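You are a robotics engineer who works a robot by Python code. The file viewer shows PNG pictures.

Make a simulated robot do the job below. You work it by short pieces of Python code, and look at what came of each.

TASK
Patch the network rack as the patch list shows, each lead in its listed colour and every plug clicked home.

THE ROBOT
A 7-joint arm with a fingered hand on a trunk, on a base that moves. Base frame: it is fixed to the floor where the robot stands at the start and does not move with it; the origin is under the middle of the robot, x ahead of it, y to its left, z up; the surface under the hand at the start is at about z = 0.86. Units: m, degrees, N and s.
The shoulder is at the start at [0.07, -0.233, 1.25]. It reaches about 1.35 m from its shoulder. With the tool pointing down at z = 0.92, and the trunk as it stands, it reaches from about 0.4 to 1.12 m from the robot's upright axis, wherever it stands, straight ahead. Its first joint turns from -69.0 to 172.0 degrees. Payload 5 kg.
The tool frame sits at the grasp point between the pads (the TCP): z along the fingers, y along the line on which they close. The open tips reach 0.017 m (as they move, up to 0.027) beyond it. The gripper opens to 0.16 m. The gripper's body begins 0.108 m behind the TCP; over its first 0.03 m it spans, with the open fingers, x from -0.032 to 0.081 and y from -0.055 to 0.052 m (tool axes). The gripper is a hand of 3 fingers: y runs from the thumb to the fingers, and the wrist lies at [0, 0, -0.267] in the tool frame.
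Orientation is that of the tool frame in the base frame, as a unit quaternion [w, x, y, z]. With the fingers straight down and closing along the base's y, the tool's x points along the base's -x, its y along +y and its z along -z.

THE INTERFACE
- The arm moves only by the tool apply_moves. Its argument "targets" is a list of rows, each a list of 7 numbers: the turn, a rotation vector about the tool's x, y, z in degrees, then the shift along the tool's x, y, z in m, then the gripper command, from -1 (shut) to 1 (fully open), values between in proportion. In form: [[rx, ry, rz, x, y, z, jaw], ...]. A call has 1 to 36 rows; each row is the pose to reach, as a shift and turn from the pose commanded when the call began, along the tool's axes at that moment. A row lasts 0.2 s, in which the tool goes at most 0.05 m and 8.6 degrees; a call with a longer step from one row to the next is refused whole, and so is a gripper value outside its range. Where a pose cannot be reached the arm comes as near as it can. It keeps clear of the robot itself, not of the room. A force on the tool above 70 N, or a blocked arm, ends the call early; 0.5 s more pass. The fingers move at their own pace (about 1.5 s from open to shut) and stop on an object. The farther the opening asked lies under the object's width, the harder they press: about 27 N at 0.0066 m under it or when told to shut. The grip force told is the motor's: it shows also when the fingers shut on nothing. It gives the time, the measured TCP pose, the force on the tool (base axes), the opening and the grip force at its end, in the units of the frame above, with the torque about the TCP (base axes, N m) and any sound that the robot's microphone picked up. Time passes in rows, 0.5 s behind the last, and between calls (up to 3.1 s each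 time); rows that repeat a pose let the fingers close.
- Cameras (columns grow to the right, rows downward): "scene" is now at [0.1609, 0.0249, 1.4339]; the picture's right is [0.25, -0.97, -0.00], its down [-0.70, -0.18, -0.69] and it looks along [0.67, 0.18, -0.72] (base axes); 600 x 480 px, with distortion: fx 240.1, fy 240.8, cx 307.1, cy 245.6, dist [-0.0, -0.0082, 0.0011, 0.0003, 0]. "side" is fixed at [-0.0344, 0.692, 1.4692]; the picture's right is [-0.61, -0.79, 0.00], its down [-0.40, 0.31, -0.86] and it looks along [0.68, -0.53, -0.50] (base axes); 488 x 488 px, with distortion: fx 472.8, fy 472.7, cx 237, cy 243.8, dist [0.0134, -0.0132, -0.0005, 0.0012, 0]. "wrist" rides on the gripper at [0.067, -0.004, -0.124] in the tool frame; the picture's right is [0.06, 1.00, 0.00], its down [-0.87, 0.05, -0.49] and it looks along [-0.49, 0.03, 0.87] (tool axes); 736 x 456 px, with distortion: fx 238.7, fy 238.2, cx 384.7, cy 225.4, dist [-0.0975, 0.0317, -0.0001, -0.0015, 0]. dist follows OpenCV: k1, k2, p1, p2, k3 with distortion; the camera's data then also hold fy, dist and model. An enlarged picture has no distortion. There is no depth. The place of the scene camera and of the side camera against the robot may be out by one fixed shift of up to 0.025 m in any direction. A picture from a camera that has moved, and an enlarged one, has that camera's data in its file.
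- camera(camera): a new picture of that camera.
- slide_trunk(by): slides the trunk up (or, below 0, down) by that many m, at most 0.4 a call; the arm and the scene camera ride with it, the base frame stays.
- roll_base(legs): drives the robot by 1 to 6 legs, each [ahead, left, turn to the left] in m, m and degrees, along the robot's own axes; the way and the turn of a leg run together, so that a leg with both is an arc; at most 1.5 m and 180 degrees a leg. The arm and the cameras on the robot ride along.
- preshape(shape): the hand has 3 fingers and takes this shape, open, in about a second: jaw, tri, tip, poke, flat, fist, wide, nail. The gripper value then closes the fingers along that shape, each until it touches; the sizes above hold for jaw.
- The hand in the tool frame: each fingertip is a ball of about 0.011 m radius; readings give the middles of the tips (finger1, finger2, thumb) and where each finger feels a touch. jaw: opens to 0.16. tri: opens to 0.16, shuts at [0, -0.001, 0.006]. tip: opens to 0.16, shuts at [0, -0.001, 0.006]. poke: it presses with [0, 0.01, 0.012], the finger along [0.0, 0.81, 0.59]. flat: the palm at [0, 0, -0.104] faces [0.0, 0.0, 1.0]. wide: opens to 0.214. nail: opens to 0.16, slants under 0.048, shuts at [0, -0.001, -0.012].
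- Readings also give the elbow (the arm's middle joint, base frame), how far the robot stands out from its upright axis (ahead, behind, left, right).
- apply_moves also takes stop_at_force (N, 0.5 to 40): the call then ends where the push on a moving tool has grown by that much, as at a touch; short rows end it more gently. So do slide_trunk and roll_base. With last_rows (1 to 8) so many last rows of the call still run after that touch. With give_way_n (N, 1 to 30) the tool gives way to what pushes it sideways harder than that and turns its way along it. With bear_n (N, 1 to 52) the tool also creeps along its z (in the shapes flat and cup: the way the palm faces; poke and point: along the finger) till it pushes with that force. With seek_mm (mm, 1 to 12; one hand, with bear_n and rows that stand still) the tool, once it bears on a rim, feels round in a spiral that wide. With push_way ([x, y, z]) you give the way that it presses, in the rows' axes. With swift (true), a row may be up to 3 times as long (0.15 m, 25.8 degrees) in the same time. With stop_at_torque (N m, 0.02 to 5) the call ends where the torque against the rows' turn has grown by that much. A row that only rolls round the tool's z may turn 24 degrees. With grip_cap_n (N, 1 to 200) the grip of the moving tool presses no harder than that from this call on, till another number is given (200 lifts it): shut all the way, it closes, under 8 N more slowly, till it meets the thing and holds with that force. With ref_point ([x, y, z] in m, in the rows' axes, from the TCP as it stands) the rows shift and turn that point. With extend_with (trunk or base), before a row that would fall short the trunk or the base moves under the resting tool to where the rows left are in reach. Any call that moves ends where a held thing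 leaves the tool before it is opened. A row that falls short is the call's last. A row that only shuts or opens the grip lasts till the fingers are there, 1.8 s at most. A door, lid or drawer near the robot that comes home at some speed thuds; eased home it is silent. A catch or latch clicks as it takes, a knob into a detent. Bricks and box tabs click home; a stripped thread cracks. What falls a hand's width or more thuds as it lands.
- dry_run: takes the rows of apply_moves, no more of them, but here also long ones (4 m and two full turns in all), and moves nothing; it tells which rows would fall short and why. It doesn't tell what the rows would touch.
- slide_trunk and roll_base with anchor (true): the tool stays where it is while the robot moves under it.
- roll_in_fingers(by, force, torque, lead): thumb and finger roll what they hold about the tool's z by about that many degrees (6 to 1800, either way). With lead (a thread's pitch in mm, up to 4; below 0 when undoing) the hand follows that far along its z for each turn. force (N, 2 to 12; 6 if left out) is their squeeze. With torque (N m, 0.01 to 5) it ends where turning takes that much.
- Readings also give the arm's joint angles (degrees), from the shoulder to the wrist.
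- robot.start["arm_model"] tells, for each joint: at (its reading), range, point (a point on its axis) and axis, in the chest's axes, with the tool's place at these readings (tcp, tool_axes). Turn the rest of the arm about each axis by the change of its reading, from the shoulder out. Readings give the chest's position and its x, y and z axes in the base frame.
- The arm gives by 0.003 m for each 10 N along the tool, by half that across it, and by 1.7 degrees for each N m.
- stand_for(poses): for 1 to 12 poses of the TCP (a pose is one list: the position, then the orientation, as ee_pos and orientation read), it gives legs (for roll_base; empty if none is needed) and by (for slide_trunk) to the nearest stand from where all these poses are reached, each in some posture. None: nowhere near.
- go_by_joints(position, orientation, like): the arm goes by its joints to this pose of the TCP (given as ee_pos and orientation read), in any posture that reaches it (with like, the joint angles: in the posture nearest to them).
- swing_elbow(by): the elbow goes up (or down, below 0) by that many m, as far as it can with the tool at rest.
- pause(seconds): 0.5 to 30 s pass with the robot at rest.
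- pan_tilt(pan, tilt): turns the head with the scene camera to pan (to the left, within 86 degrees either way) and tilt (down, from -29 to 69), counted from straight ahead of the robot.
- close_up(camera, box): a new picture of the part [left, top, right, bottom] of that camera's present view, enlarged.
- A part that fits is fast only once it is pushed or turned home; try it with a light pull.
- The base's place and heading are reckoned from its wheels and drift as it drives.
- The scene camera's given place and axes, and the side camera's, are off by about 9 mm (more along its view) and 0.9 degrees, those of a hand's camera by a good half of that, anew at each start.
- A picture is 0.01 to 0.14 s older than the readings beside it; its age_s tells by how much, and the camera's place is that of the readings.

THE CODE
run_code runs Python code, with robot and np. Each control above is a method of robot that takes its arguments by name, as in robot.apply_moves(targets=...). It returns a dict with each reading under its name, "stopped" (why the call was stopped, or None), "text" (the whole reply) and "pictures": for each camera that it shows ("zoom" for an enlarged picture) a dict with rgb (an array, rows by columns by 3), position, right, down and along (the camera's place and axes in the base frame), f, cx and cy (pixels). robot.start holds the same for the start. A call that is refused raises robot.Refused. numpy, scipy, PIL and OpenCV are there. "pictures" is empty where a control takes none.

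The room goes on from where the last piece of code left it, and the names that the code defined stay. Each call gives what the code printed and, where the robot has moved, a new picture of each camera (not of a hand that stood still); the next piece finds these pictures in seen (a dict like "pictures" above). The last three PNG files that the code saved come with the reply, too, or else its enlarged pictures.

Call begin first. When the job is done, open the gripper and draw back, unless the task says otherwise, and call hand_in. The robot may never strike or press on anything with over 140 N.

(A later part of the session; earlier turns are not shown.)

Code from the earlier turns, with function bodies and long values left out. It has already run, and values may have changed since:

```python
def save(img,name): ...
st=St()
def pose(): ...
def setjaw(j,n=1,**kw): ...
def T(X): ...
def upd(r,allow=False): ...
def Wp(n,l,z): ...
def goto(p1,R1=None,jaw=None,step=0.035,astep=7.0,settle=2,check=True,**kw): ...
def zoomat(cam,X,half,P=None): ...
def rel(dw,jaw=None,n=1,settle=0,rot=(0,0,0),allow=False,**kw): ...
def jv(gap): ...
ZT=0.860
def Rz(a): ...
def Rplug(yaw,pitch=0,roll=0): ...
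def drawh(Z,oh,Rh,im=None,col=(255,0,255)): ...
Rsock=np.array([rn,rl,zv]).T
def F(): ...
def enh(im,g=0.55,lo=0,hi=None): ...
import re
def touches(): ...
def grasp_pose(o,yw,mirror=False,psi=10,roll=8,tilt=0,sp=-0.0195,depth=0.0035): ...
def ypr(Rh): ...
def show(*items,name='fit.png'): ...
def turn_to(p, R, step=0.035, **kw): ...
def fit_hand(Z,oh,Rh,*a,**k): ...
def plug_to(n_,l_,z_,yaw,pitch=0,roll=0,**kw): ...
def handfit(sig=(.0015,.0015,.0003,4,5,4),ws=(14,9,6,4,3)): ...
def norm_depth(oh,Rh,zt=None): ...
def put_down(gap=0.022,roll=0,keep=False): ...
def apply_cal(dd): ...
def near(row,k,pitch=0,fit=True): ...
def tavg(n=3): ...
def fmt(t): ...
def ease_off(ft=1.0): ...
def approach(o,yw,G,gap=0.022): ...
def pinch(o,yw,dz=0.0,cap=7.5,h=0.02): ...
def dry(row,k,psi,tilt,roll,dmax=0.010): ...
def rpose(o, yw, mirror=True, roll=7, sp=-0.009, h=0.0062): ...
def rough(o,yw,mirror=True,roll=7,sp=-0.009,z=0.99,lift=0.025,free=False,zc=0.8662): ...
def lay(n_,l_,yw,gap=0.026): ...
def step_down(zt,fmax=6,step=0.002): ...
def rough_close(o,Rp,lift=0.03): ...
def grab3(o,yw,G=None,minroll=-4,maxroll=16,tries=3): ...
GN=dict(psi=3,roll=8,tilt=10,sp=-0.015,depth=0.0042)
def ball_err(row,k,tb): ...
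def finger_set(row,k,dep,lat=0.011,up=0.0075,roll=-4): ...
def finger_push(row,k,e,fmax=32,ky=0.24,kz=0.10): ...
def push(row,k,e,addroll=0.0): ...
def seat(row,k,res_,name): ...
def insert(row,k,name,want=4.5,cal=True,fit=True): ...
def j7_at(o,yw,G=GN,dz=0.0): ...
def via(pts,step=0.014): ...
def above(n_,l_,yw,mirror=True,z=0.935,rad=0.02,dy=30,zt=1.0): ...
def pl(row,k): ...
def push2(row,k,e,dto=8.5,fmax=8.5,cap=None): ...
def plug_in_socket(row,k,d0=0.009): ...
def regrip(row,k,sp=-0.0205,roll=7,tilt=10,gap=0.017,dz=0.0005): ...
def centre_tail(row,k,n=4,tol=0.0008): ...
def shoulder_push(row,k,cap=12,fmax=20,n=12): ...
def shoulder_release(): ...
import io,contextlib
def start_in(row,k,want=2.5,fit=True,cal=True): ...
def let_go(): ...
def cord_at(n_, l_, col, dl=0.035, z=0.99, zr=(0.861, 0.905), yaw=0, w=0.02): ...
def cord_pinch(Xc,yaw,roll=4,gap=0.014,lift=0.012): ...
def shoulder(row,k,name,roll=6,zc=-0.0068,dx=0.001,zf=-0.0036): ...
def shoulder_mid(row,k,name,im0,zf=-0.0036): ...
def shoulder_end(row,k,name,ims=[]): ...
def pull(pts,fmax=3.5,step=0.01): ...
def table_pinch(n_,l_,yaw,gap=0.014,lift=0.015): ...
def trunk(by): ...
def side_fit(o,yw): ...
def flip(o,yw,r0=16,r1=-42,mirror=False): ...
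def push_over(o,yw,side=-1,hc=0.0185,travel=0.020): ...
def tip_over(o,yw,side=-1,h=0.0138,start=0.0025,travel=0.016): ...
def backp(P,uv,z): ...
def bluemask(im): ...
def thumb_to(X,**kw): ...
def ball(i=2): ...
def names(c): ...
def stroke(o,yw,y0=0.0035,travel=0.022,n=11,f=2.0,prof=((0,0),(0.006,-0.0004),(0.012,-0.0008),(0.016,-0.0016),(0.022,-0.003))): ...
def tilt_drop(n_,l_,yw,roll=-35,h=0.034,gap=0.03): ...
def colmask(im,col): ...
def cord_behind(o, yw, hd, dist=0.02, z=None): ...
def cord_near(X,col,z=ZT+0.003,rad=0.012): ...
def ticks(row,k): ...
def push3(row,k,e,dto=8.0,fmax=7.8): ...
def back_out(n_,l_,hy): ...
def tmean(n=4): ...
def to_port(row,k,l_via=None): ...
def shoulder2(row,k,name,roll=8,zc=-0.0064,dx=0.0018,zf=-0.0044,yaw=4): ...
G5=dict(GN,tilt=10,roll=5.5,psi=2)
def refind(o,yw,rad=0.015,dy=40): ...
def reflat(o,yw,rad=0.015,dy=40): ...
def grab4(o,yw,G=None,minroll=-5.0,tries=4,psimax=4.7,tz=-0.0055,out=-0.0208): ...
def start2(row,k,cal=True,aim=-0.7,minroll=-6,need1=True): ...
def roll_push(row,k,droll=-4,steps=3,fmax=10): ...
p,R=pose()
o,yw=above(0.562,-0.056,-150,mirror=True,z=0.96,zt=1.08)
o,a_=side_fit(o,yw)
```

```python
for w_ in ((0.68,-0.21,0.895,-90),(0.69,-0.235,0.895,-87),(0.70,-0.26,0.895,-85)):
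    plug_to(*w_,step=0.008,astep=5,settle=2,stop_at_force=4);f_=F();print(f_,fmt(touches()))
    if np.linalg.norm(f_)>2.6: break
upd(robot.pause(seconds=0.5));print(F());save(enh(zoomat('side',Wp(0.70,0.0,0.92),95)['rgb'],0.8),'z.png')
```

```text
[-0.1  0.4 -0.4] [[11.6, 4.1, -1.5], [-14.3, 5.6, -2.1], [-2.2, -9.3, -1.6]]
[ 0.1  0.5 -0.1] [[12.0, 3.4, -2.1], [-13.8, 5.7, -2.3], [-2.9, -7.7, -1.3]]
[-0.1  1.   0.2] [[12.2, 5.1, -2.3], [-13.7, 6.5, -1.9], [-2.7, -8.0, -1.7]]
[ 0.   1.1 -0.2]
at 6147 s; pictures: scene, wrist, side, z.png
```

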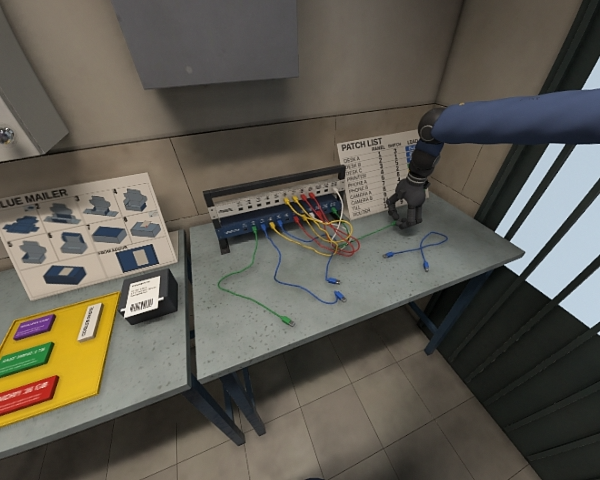

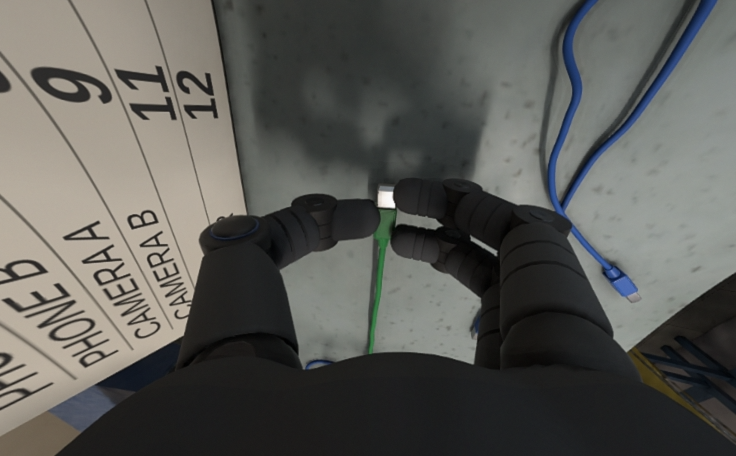

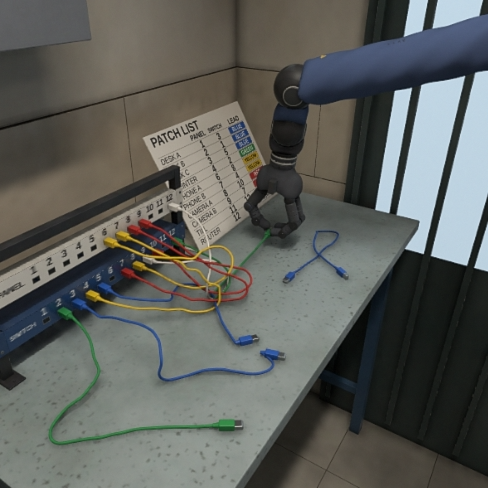

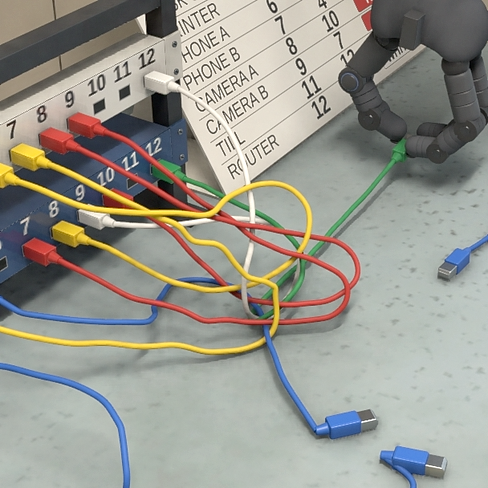

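```python
plug_to(0.695,-0.215,0.885,-85,step=0.008,settle=2,stop_at_force=4);upd(robot.pause(seconds=1));print(F())
o,yw=lay(0.695,-0.21,-85,gap=0.03)
o,yw=reflat(o,yw,rad=0.04,dy=35);save(enh(zoomat('side',Wp(0.70,0.0,0.92),95)['rgb'],0.8),'z.png')
```

```text
[ 0.1 -0.1  0. ]
STOPPED: stopped in row 10: the force on the tool changed by as much as was asked; the commanded pose now lies on the row's line, as far along as the tool got
laid [ 0.6956 -0.2098  0.868 ]
found [ 0.6944 -0.1881  0.866 ] -88 0.60
plug [ 0.694  -0.189   0.8653] yaw -89.2 rms 0.81 sc 155 dz -2.4 |
at 6160 s; pictures: scene, wrist, side, fit.png, z.png
```

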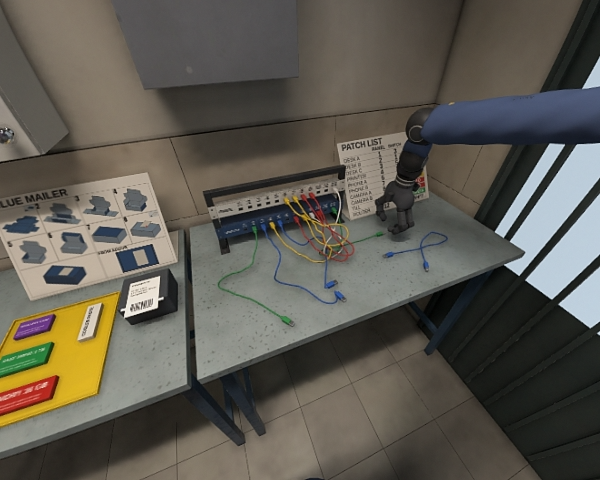

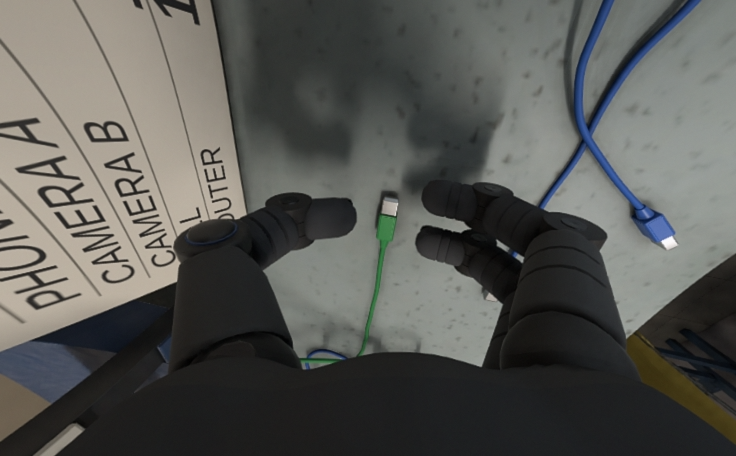

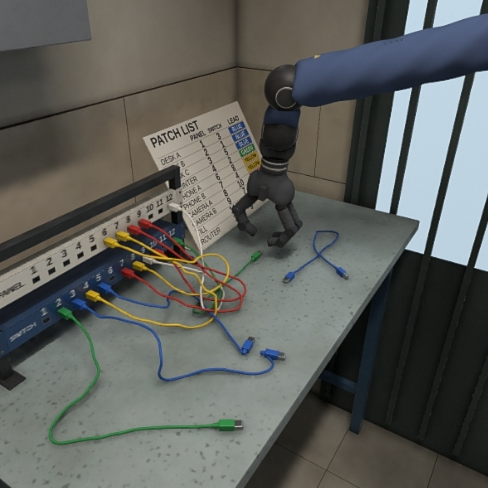

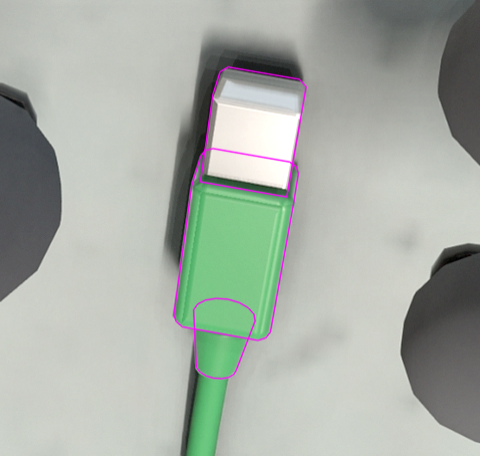

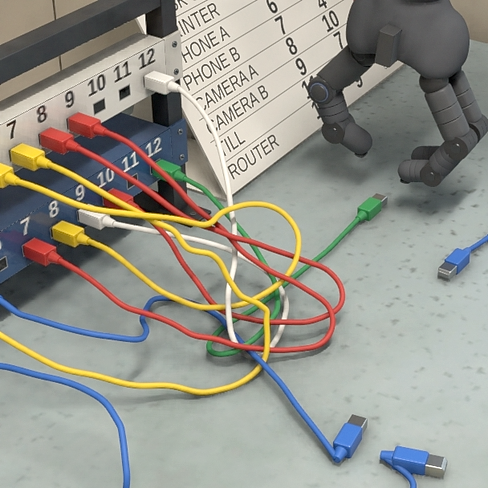

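```python
p,R=pose();goto(Wp(0.66,-0.22,1.0),R,settle=0)
p,R=grasp_pose(o,yw,**G5);turn_to(Wp(0.66,-0.22,1.0),R,jaw=jv(0.026),grip_cap_n=5);print(st.r['joint angles'])
goto([p[0],p[1],0.92],R,settle=2,stop_at_force=4)
ok=grab4(o,yw,G=dict(G5,sp=-0.0156,roll=6),tries=4);print(ok)
```

```text
[120.2, 39.6, -130.3, 89.8, -80.3, 16.1, 116.4]
== try 0 bad [6.3 4.1 8.5] [-21.9  -0.3   1.8] 3  closed [[9.0, 4.0, -2.1], [-8.8, 6.9, -1.7], [-2.3, -7.1, -4.9]] -> [None, [-8.8, 6.4, -2.1], [-5.8, -7.8, -1.3]] 7.5 -0.0156
== try 1 bad [ 3.1 15.3  2.3] [-22.2  -0.5   3.4] 1  closed [[9.0, 3.2, -1.9], [-12.0, 5.9, -5.1], [1.0, -8.3, -7.2]] -> [[9.1, 3.0, -2.5], [-8.8, 6.1, -1.6], [-3.2, -7.3, -4.9]] 7.7 -0.0156
== try 2 bad [ 3.7 16.4  1.9] [-21.4  -1.    3.5] 1  closed [[8.8, 2.8, -1.8], [-11.0, 6.1, -4.0], [1.1, -8.1, -7.3]] -> [[9.2, 2.8, -2.5], [-9.1, 6.4, -1.9], [-2.7, -7.3, -5.1]] 7.3 -0.0156
== try 3 OK [ 2.6 16.4  1. ] [-21.9   0.4   3.6] 3  closed [[8.8, 3.7, -1.6], [-13.2, 6.9, -5.7], [0.5, -7.1, -8.6]] -> [[8.8, 4.1, -1.8], [-9.8, 7.0, -2.1], [-3.1, -5.9, -6.1]] 7.4 -0.0156
True
at 6317 s; pictures: scene, wrist, side, fit.png
```

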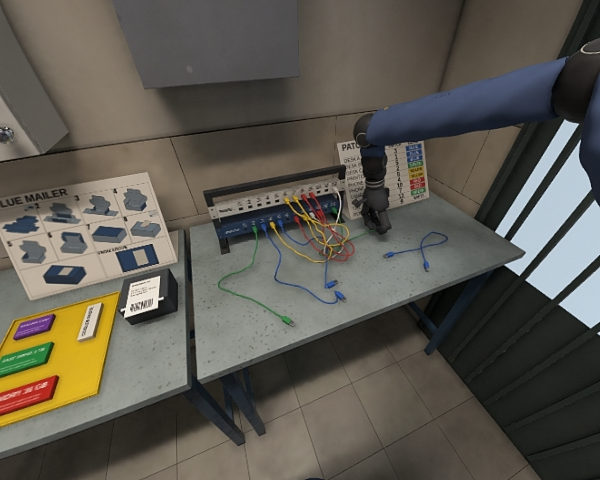

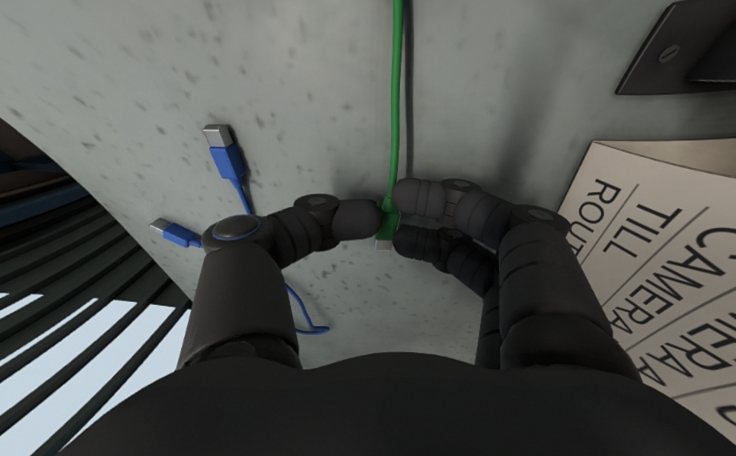

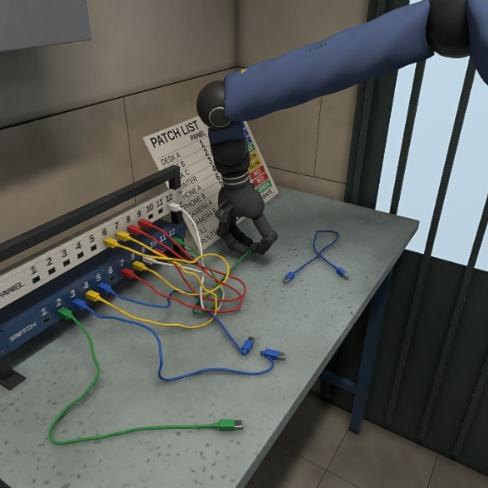

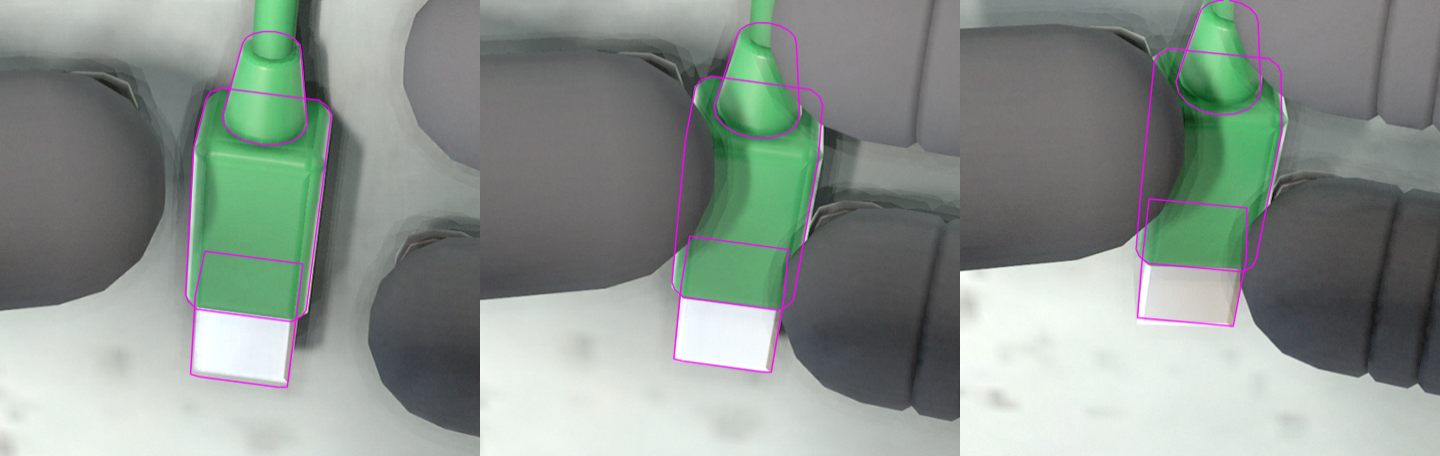

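```python
l11=pl('P',11)[1];print(l11)
for w_ in ((0.705,-0.165,0.94,-72),(0.725,-0.115,1.015,-45),(0.745,-0.06,1.048,-18),(0.768,l11-0.004,1.043,-3)):
    plug_to(*w_,step=0.012,astep=5,settle=1,stop_at_force=4);f_=F();print(f_,fmt(touches()))
    if np.linalg.norm(f_)>2.2: break
upd(robot.pause(seconds=1));print(F());show(handfit());save(enh(zoomat('side',Wp(0.72,0.0,0.95),95)['rgb'],0.8),'z.png')
```

```text
-0.01595870121010238
[ 0.3  0.4 -0.3] [[8.8, 4.6, -1.3], [-10.6, 7.6, -2.2], [-2.8, -6.1, -5.6]]
[0.4 0.1 0. ] [[9.9, 4.5, -1.9], [-9.6, 7.1, -2.4], [-2.7, -5.4, -4.6]]
[ 0.1 -0.3 -0.2] [[9.4, 4.9, -2.1], [-9.4, 7.6, -2.3], [-3.4, -6.4, -5.3]]
[ 0.3 -0.5 -0.9] [[8.9, 3.6, -1.6], [-10.2, 6.9, -2.0], [-2.8, -6.0, -4.6]]
[-0.1  0.3 -0.6]
in hand d mm [0.3 0.2 0.3] ypr [-1.   2.5 -4.7] rms 0.82 score 94 sd [0.2 0.  0.3 0.1 0.3 0.7]
oh [-21.8   0.1   2.9] psi,tilt,roll [ 2.4 14.2 -4.1] 7.7 [[-31.7, 2.3, -2.4], [-13.3, 6.5, 2.2], [-19.5, -7.4, 2.1]]
at 6331 s; pictures: scene, wrist, side, fit.png, z.png
```

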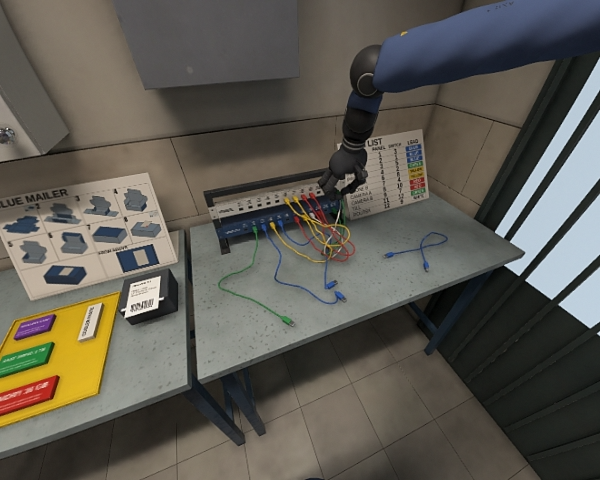

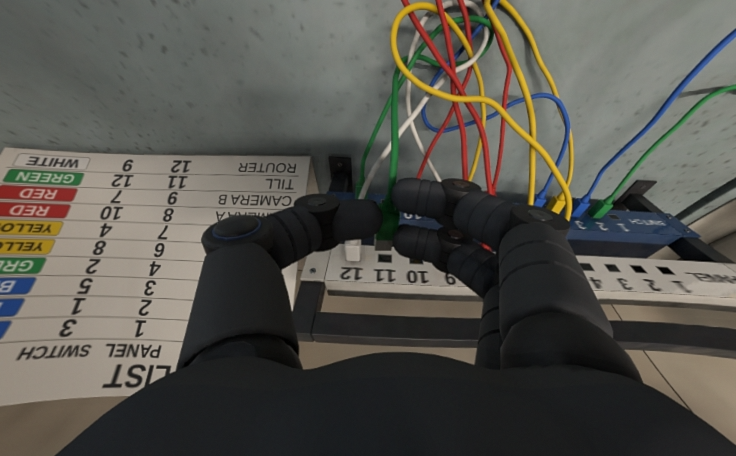

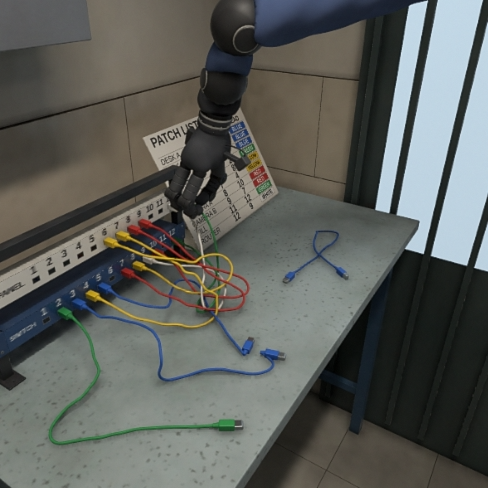

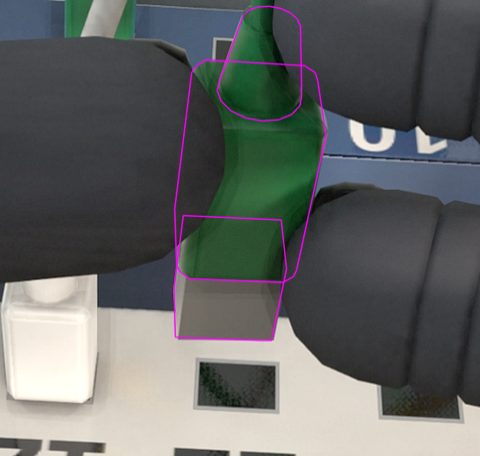

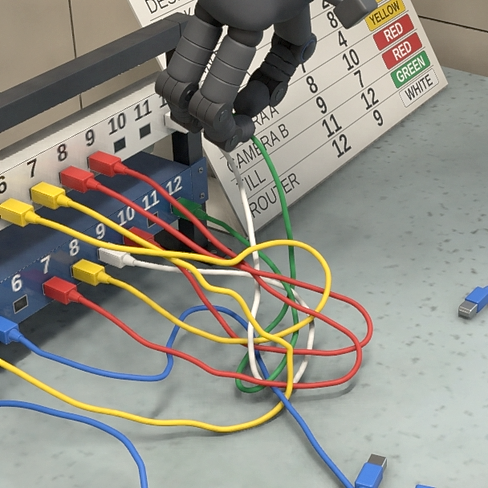

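```python
plug_to(0.776,l11,1.030,0,step=0.008,settle=2,stop_at_force=5);upd(robot.pause(seconds=0.6));print(F())
print(start2('P',11,aim=-1.5,minroll=-9,need1=False))
```

```text
[0.2 0.3 0.2]
in hand d mm [-0.1  0.   0.3] ypr [ 0.2  0.1 -0.3] rms 0.80 score 98 sd [0.2 0.  0.3 0.1 0.3 0.7]
oh [-21.8   0.1   2.9] psi,tilt,roll [ 2.1 14.  -4.4] 8.1 [[-31.1, 2.6, -2.3], [-13.9, 5.9, 2.1], [-20.6, -7.6, 2.7]]
e [-1.4 -0.3  0.5] [ 1.1  1.5 -2.2] [ 0.4 12.6 -6.6] [[8.7, 3.4, -2.5], [-8.9, 7.0, -2.8], [-3.4, -6.0, -5.6]]
-0.3:[0.1, -0.1, -0.5] 0.5:[-1.8, 0.6, 0.9] 1.6:[-1.4, 0.4, 1.6] 2.4:[-3.3, 1.4, 0.2] 3.2:[-4.5, 1.2, 1.2] 3.9:[-6.4, 1.9, 2.1] 4.7:[-8.1, -0.0, 2.2] [[10.7, 4.1, -1.8], [-16.2, 8.2, -1.9], [-4.0, -11.6, -5.3]] force
force
at 6369 s; pictures: scene, wrist, side, fit.png
```

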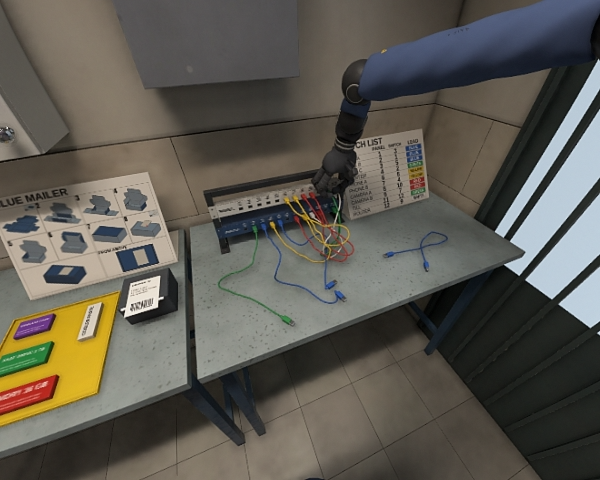

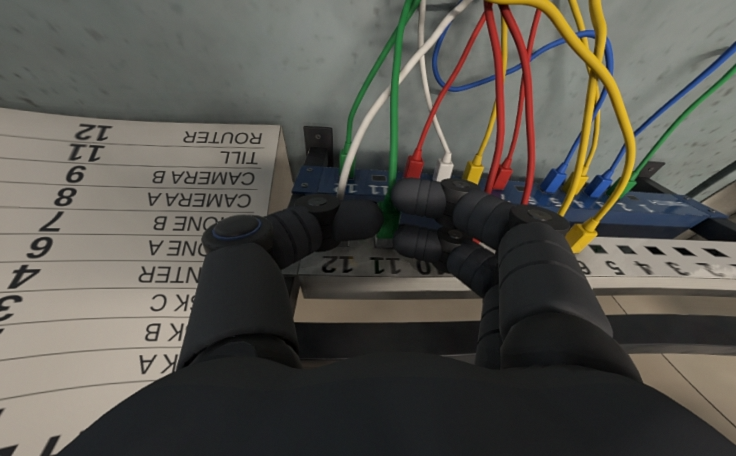

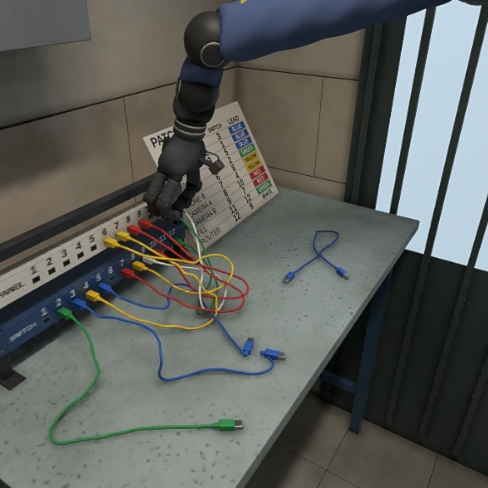

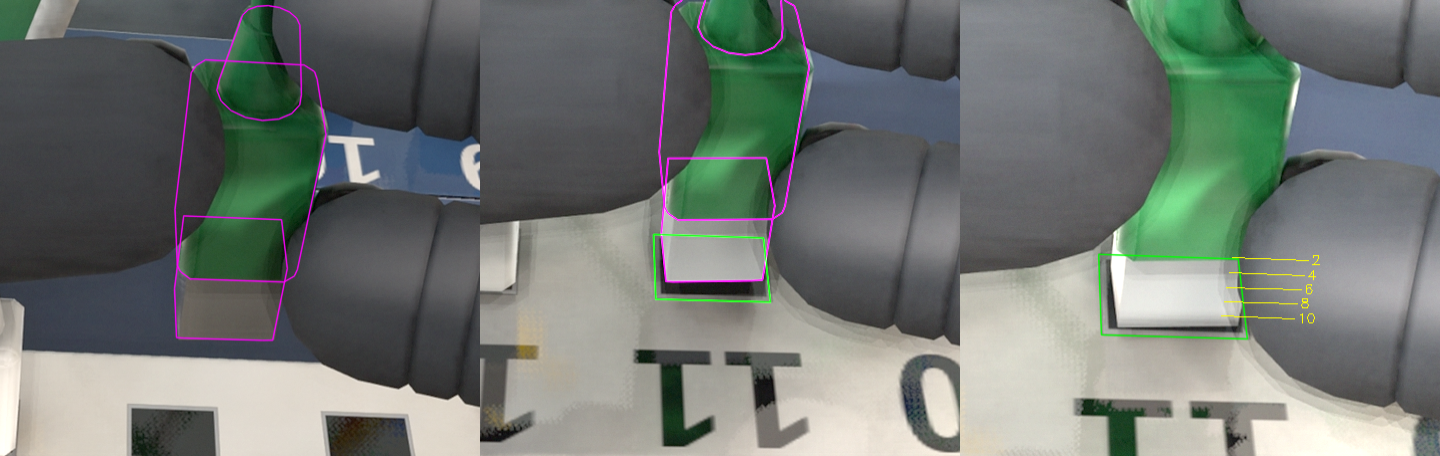

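```python
rel(Rsock@[-0.001,0,0],n=1,settle=2)
roll_push('P',11,droll=-5,steps=3,fmax=7.5)
```

```text
rolled [-3.2 -0.9  0.2] [[9.0, 4.0, -3.0], [-9.7, 6.7, -0.8], [-2.2, -5.8, -5.6]]
[-4.8 -0.9  0.2] [[9.0, 3.8, -2.1], [-10.2, 7.0, -0.4], [-3.0, -7.4, -6.0]]
[-4.   0.1 -0.4] [[8.5, 4.7, -1.3], [-13.0, 7.2, -1.6], [-2.6, -8.2, -4.1]]
[-5.3  0.8  1.5] [[9.3, 3.6, -0.8], [-13.1, 7.2, -0.6], [-2.8, -10.6, -3.5]]
at 6375 s; pictures: scene, wrist, side, fit.png
```

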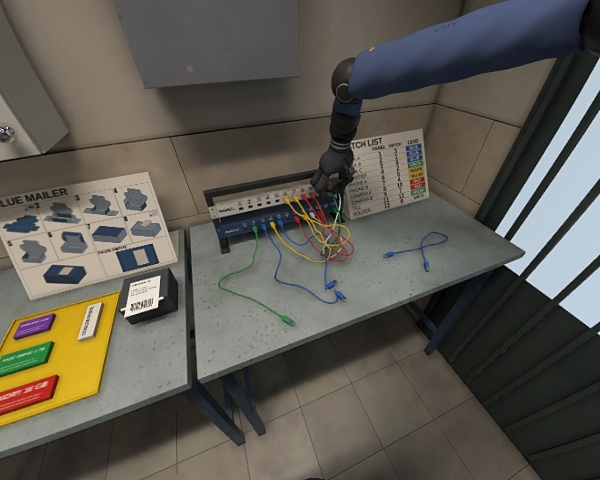

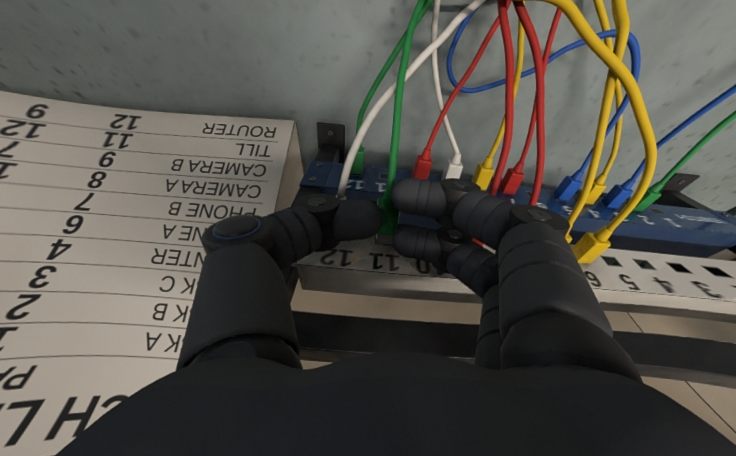

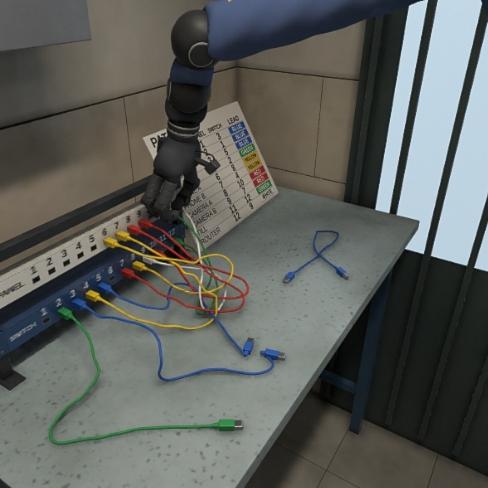

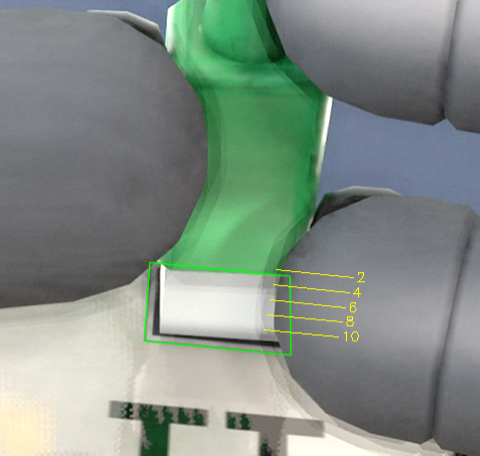

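```python
rel(Rsock@[-0.016,0,0.002],n=10,settle=2,allow=True);print(F(),fmt(touches()))
st.oh=st.oh+st.Rh[:,0]*(-0.004);show(handfit(sig=(.003,.0015,.0003,5,6,5)))
for w_ in ((0.765,l11-0.004,1.04,-3),(0.745,-0.06,1.04,-18),(0.725,-0.115,1.0,-45),(0.705,-0.165,0.93,-72)):
    plug_to(*w_,step=0.014,astep=5,settle=0,stop_at_force=4);print(F(),fmt(touches()))
o,yw=lay(0.695,-0.20,-85,gap=0.03)
o,yw=reflat(o,yw,rad=0.04,dy=35)
```

```text
[-0.   0.1  0.2] [None, [-9.2, 7.4, 0.3], [-7.0, -5.8, -2.2]]
in hand d mm [ 1.4 -0.2  0. ] ypr [-0.1 12.6  1.9] rms 0.42 score 76 sd [0.2 0.1 0.3 0.3 0.3 0.9]
oh [-17.9   0.7  -0.7] psi,tilt,roll [ 0.5 -0.  -4.8] 8.4 [None, [-8.8, 6.7, -0.4], [-10.9, -6.7, 1.0]]
[-0.1 -0.4  0.7] [None, [-10.6, 8.5, -0.8], [-7.0, -6.2, -1.0]]
[-0.4 -0.4 -0.1] [None, [-10.1, 8.1, -0.5], [-6.3, -6.5, -1.7]]
[ 1.  -0.5  0.5] [None, [-9.9, 7.6, -1.7], [-6.6, -7.3, -0.7]]
[-0.1  0.  -0.3] [None, [-8.7, 7.3, -0.8], [-7.1, -6.0, -0.2]]
STOPPED: stopped in row 3: the force on the tool changed by as much as was asked; the commanded pose now lies on the row's line, as far along as the tool got
laid [ 0.6946 -0.199   0.8723]
found [ 0.6945 -0.1978  0.866 ] -88 0.60
plug [ 0.6946 -0.1977  0.8653] yaw -87.7 rms 0.59 sc 169 dz -2.8 |
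at 6400 s; pictures: scene, wrist, side, fit.png
```

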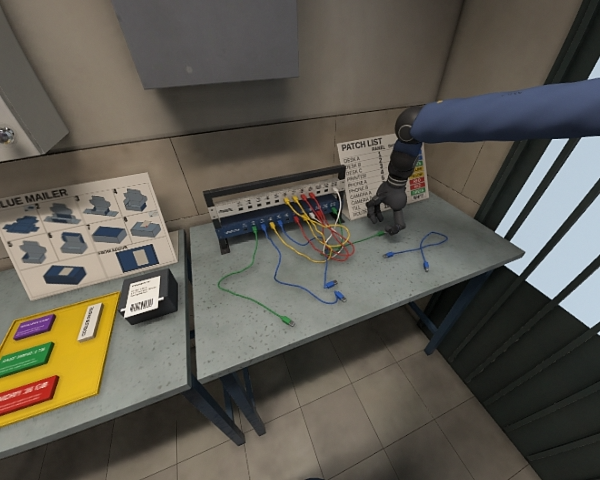

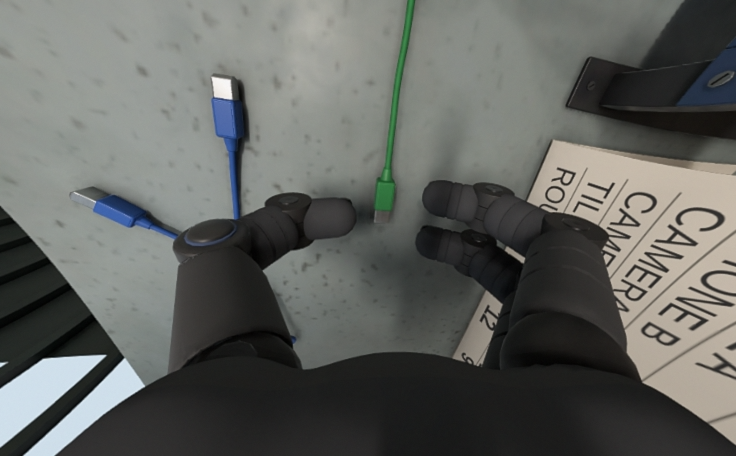

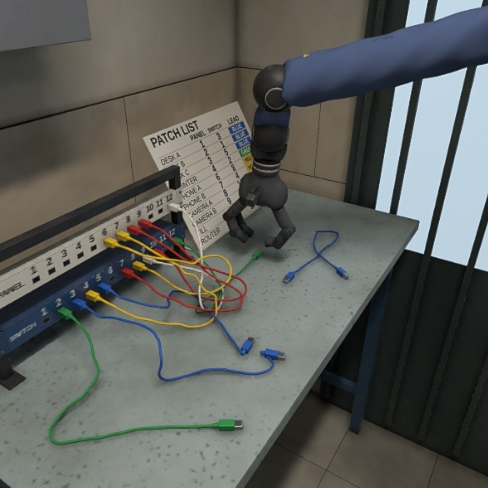

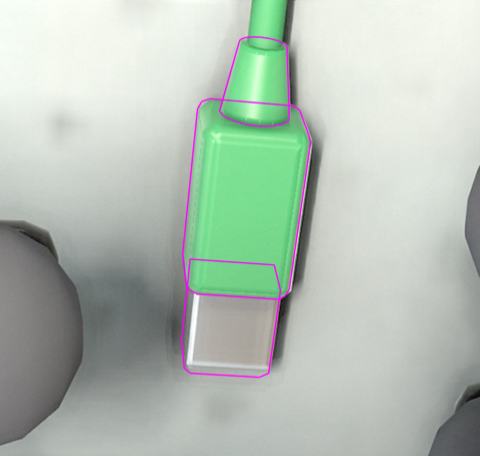

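```python
G6=dict(GN,tilt=10,roll=6,psi=1,sp=-0.0168)
ok=grab4(o,yw,G=G6,tries=4,psimax=3,out=-0.0228,minroll=-6);print(ok)
```

```text
== try 0 bad [4.3 6.8 6.1] [-22.9  -0.4   2.5] 3  closed [[8.9, 3.0, -2.2], [-10.0, 5.9, -2.0], [-2.0, -8.1, -4.7]] -> [None, [-9.2, 5.8, -2.1], [-7.1, -8.2, -1.9]] 7.7 -0.0168
== try 1 bad [ 0.8 18.9  3.8] [-22.6   1.2   5.6] 3  closed [None, [-13.3, 6.0, -5.2], [-0.7, -6.9, -7.4]] -> [None, [-10.8, 6.3, -1.2], [-4.9, -7.4, -3.0]] 7.7 -0.0168
== try 2 bad [ 0.4 16.1 -0.3] [-22.2   0.6   3.6] 3  closed [[8.7, 2.5, -1.2], [-13.8, 7.2, -5.7], [0.9, -7.4, -7.6]] -> [[9.0, 2.9, -1.1], [-12.9, 7.2, -1.8], [-1.1, -7.2, -5.8]] 7.2 -0.0163
== try 3 bad [ 3.7 15.6 -0.7] [-22.9  -1.6   4.8] 1  closed [[8.9, 3.2, -1.9], [-12.1, 5.4, -3.4], [-0.9, -7.9, -7.0]] -> [[9.1, 3.2, -1.6], [-9.6, 5.6, -2.4], [-4.0, -8.0, -3.7]] 7.3 -0.0167
False
at 6545 s; pictures: scene, wrist, side, fit.png
```

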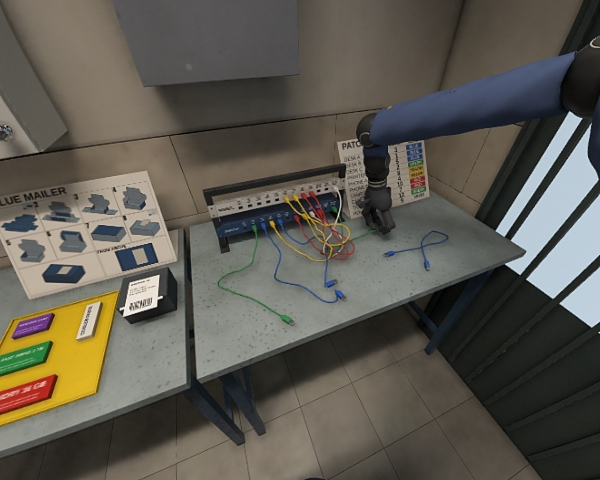

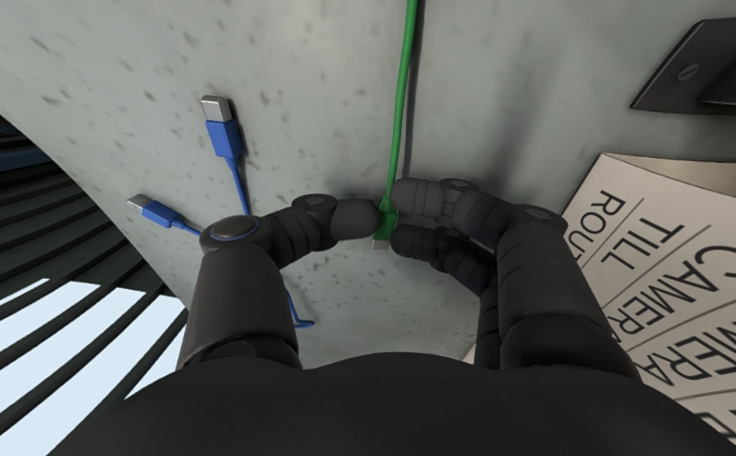

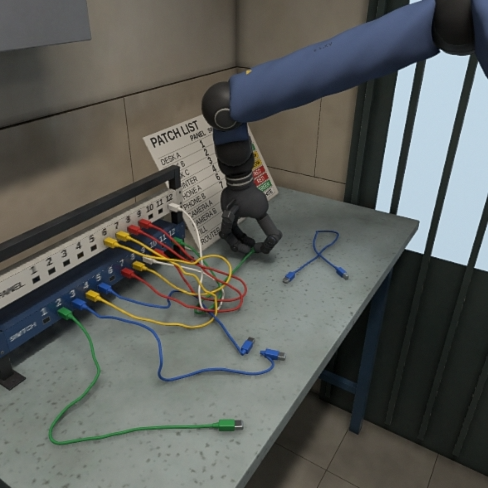

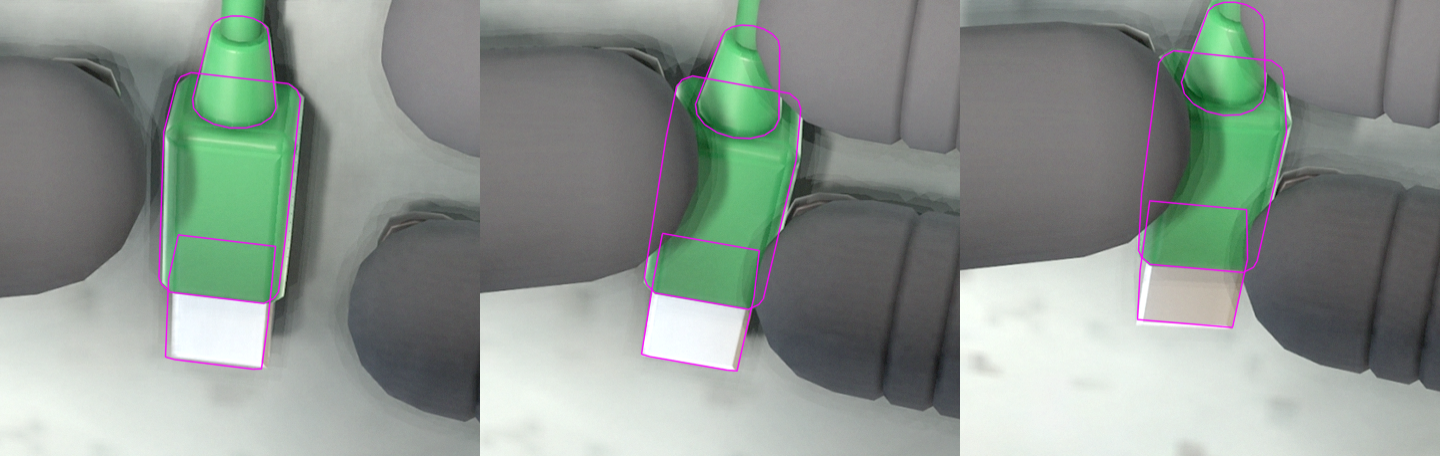

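```python
def grab5(o,yw,G=None,tries=4,minroll=-7.5):
    G=dict(G or G6)
    for i in range(tries):
        buf=io.StringIO()
        with contextlib.redirect_stdout(buf):
            p,R=grasp_pose(o,yw,**G);p0,R0=pose()
            if p0[2]>0.895: goto([p[0],p[1],min(p0[2],0.93)],R,jaw=jv(0.026),settle=1,grip_cap_n=5)
            o,yw=approach(o,yw,G);t,a=pinch(o,yw)
        tx=buf.getvalue();cl=re.findall(r' closed.*',tx);t=tmean(3)
        ok=t[1] is not None and t[2] is not None and minroll<=a[2]<=12 and 9<a[1]<17.5 and a[0]<2.5 and t[2][2]<-0.0054 and st.oh[0]<-0.0217 and (t[1][0]<-0.0115 or t[2][2]<-0.0065) and (t[0] is not None or st.oh[0]<-0.0235)
        print('== try',i,'OK' if ok else 'bad',a,(st.oh*1000).round(1),len(cl),cl[-1],'->',fmt(t),st.r['gripper_force'],G['sp'])
        if ok or i==tries-1: return ok
        with contextlib.redirect_stdout(io.StringIO()): o,yw=put_down(keep=a[1]>16);o,yw=reflat(o,yw)
G7=dict(GN,tilt=10,roll=6,psi=-2,sp=-0.0164)
o,yw=put_down();o,yw=reflat(o,yw)
ok=grab5(o,yw,G=G7,tries=5);print(ok)
```

```text
STOPPED: stopped in row 8: the force on the tool changed by as much as was asked; the commanded pose now lies on the row's line, as far along as the tool got
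down [ 0.6943 -0.1964  0.8672]
found [ 0.6956 -0.1962  0.866 ] -89.10615304807482 0.60
plug [ 0.6954 -0.1959  0.8653] yaw -90.7 rms 0.90 sc 180 dz -2.5 | == try 0 bad [3.4 7.1 6.2] [-21.1  -0.2   2.3] 3  closed [[8.7, 4.3, -2.3], [-10.1, 7.0, -1.8], [-1.1, -7.3, -4.7]] -> [None, [-9.2, 6.0, -1.7], [-6.0, -7.8, -1.9]] 7.4 -0.0164
== try 1 bad [ 4.4 16.1  2.5] [-23.6  -0.9   4.1] 1  closed [None, [-11.8, 6.1, -4.1], [-0.3, -7.2, -6.7]] -> [[9.0, 2.9, -1.7], [-9.1, 5.8, -2.0], [-3.1, -6.9, -4.6]] 5.4 -0.0164
== try 2 bad [ 1.3 18.4 -0.9] [-23.9  -0.6   5.9] 1  closed [None, [-12.4, 5.3, -4.0], [-0.8, -8.3, -7.3]] -> [None, [-11.1, 6.1, -0.3], [-4.3, -7.2, -2.5]] 7.8 -0.0164
== try 3 bad [ 1.9 16.9  0.7] [-21.5   0.2   3.6] 1  closed [[9.0, 2.8, -2.2], [-11.7, 6.4, -4.6], [1.2, -7.3, -7.7]] -> [[8.8, 2.9, -1.9], [-9.6, 6.7, -2.1], [-2.2, -7.2, -6.2]] 7.4 -0.0164
== try 4 bad [ 3.  16.5  1.4] [-21.4  -0.7   3.5] 1  closed [[9.1, 2.9, -1.1], [-10.9, 5.9, -3.1], [1.0, -7.9, -6.9]] -> [[8.5, 3.4, -1.3], [-10.1, 6.3, -2.3], [-1.8, -6.8, -6.0]] 7.4 -0.0164
False
at 6711 s; pictures: scene, wrist, side, fit.png
```

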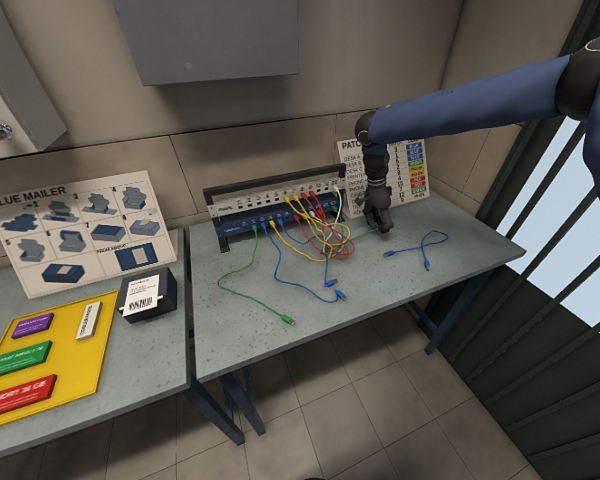

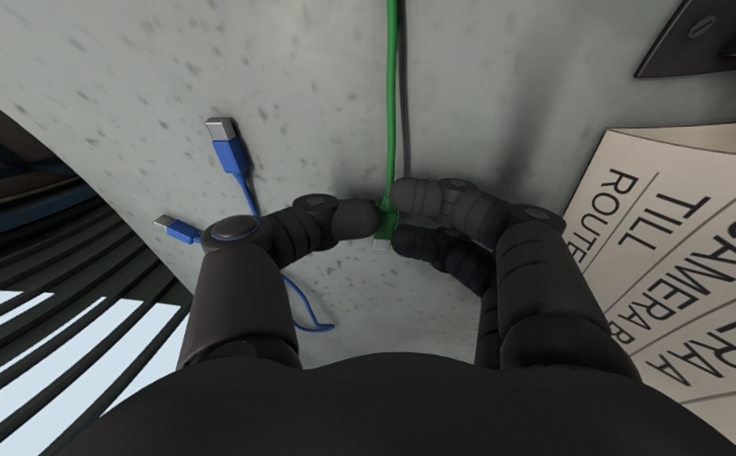

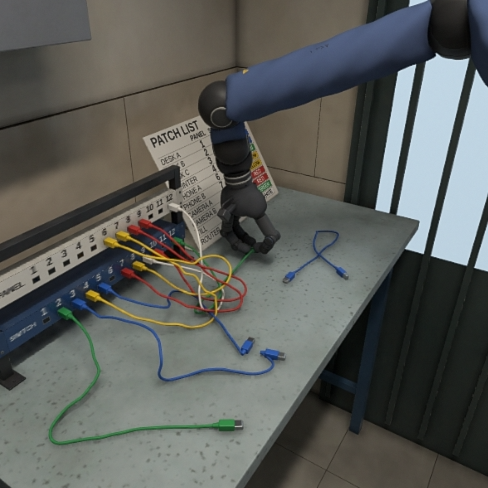

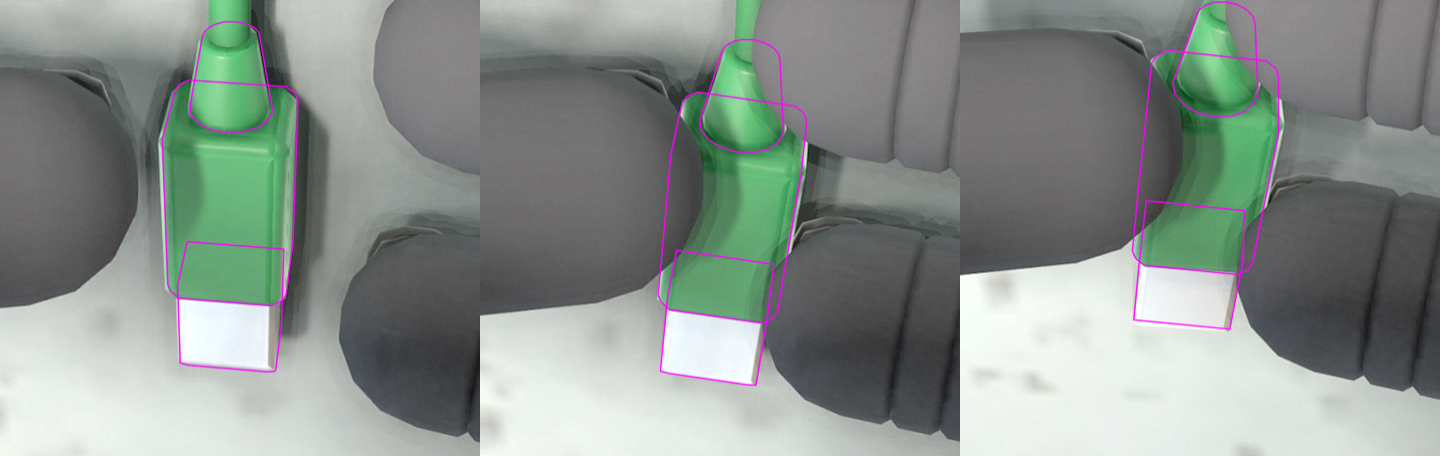

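```python
def pinch2(o,yw,gap2=0.013,cap=7.5,h=0.02,fz=2.2):
    rel([0,0,-0.010],n=12,stop_at_force=3.0);upd(robot.pause(seconds=0.5));z0=pose()[0][2]
    if F()[2]>1: rel([0,0,0.0006],n=1,settle=2)
    setjaw(-1,n=1,grip_cap_n=4);upd(robot.pause(seconds=1.2));t1=touches()
    setjaw(jv(gap2),n=2);upd(robot.pause(seconds=0.8));log=[]
    for i in range(10):
        rel([0,0,-0.0007],n=1,settle=3);f=F();log.append(float(f[2]))
        if f[2]>fz: break
    z1=pose()[0][2];t2=touches()
    setjaw(-1,n=1,grip_cap_n=5);upd(robot.pause(seconds=1.2));t3=touches()
    print('dz %.1f'%((z1-z0)*1000),log,fmt(t2),'closed',fmt(t3),F())
    Z=zoomat('wrist',o-0.008*Rplug(yw)[:,0],62);oo=o.copy();oo[2]=ZT+0.006;oh=Z['tR'].T@(oo-Z['tp']);Rh=Z['tR'].T@Rplug(yw)
    st.oh,st.Rh=fit_hand(Z,oh,Rh,(0.002,0.002,0.0003,7,2,3),multi=True);im1=drawh(Z,st.oh,st.Rh,enh(Z['rgb'],0.7));print('oh',(st.oh*1000).round(1),ypr(st.Rh))
    st.a0=(st.oh+(-0.008-st.oh[0])/st.Rh[0,0]*st.Rh[:,0])[2]+0.0006
    setjaw(-1,n=1,grip_cap_n=cap);upd(robot.pause(seconds=0.6))
    rel([0,0,h],n=6,settle=1);upd(robot.pause(seconds=0.8));im2=handfit();show(st.ima,im1,im2);return tmean(3),ypr(st.Rh)
o,yw=put_down();o,yw=reflat(o,yw)
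G8=dict(GN,tilt=10,roll=6,psi=1,sp=-0.016)
p,R=grasp_pose(o,yw,**G8);goto([p[0],p[1],0.90],R,jaw=jv(0.026),settle=1,grip_cap_n=5)
o,yw=approach(o,yw,G8);t,a=pinch2(o,yw);print(fmt(t),a)
```

```text
STOPPED: stopped in row 7: the force on the tool changed by as much as was asked; the commanded pose now lies on the row's line, as far along as the tool got
down [ 0.6955 -0.1939  0.8698]
found [ 0.6967 -0.1943  0.866 ] -90.4493361263875 0.60
plug [ 0.6964 -0.194   0.8653] yaw -91.8 rms 0.82 sc 165 dz -4.2 | plug [ 0.6967 -0.1949  0.8653] yaw -91.9 rms 0.80 sc 179 dz -4.5 |  err [ 1.1  0.7 -9.5]
plug [ 0.6966 -0.1953  0.8653] yaw -92.3 rms 0.84 sc 188 dz -4.5 |  err [ 0.2  0.2 -1.8]
STOPPED: stopped in row 10: the force on the tool changed by as much as was asked; the commanded pose now lies on the row's line, as far along as the tool got
dz 0.1 [1.7, 3.8] [[21.5, 18.7, -2.9], None, None] closed [[13.8, 3.6, -4.0], [-18.3, 8.3, -6.0], [-2.4, -9.1, -9.6]] [0.  0.3 2.9]
in hand d mm [ 0.6  2.  -0.2] ypr [ 6.8 -1.1  1. ] rms 0.62 score 111 sd [0.2 0.  0.3 0.2 0.3 0.6]
oh [-24.9   3.    1.5] [-5.4 11.1  7. ]
in hand d mm [ 0.3 -0.1  0.1] ypr [ -4.7  -5.  -11.7] rms 0.82 score 75 sd [0.2 0.  0.3 0.2 0.4 1.1]
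oh [-24.4   1.3   3.7] psi,tilt,roll [-4.  15.6 -5.3] 5.6 [[-33.0, 0.1, -4.1], [-5.7, 5.6, 4.5], [-26.3, -7.4, 2.6]]
[[8.6, 0.2, -0.7], [-20.0, 7.0, -1.9], [-0.8, -7.1, -6.0]] [-4.  15.6 -5.3]
at 6744 s; pictures: scene, wrist, side, fit.png
```

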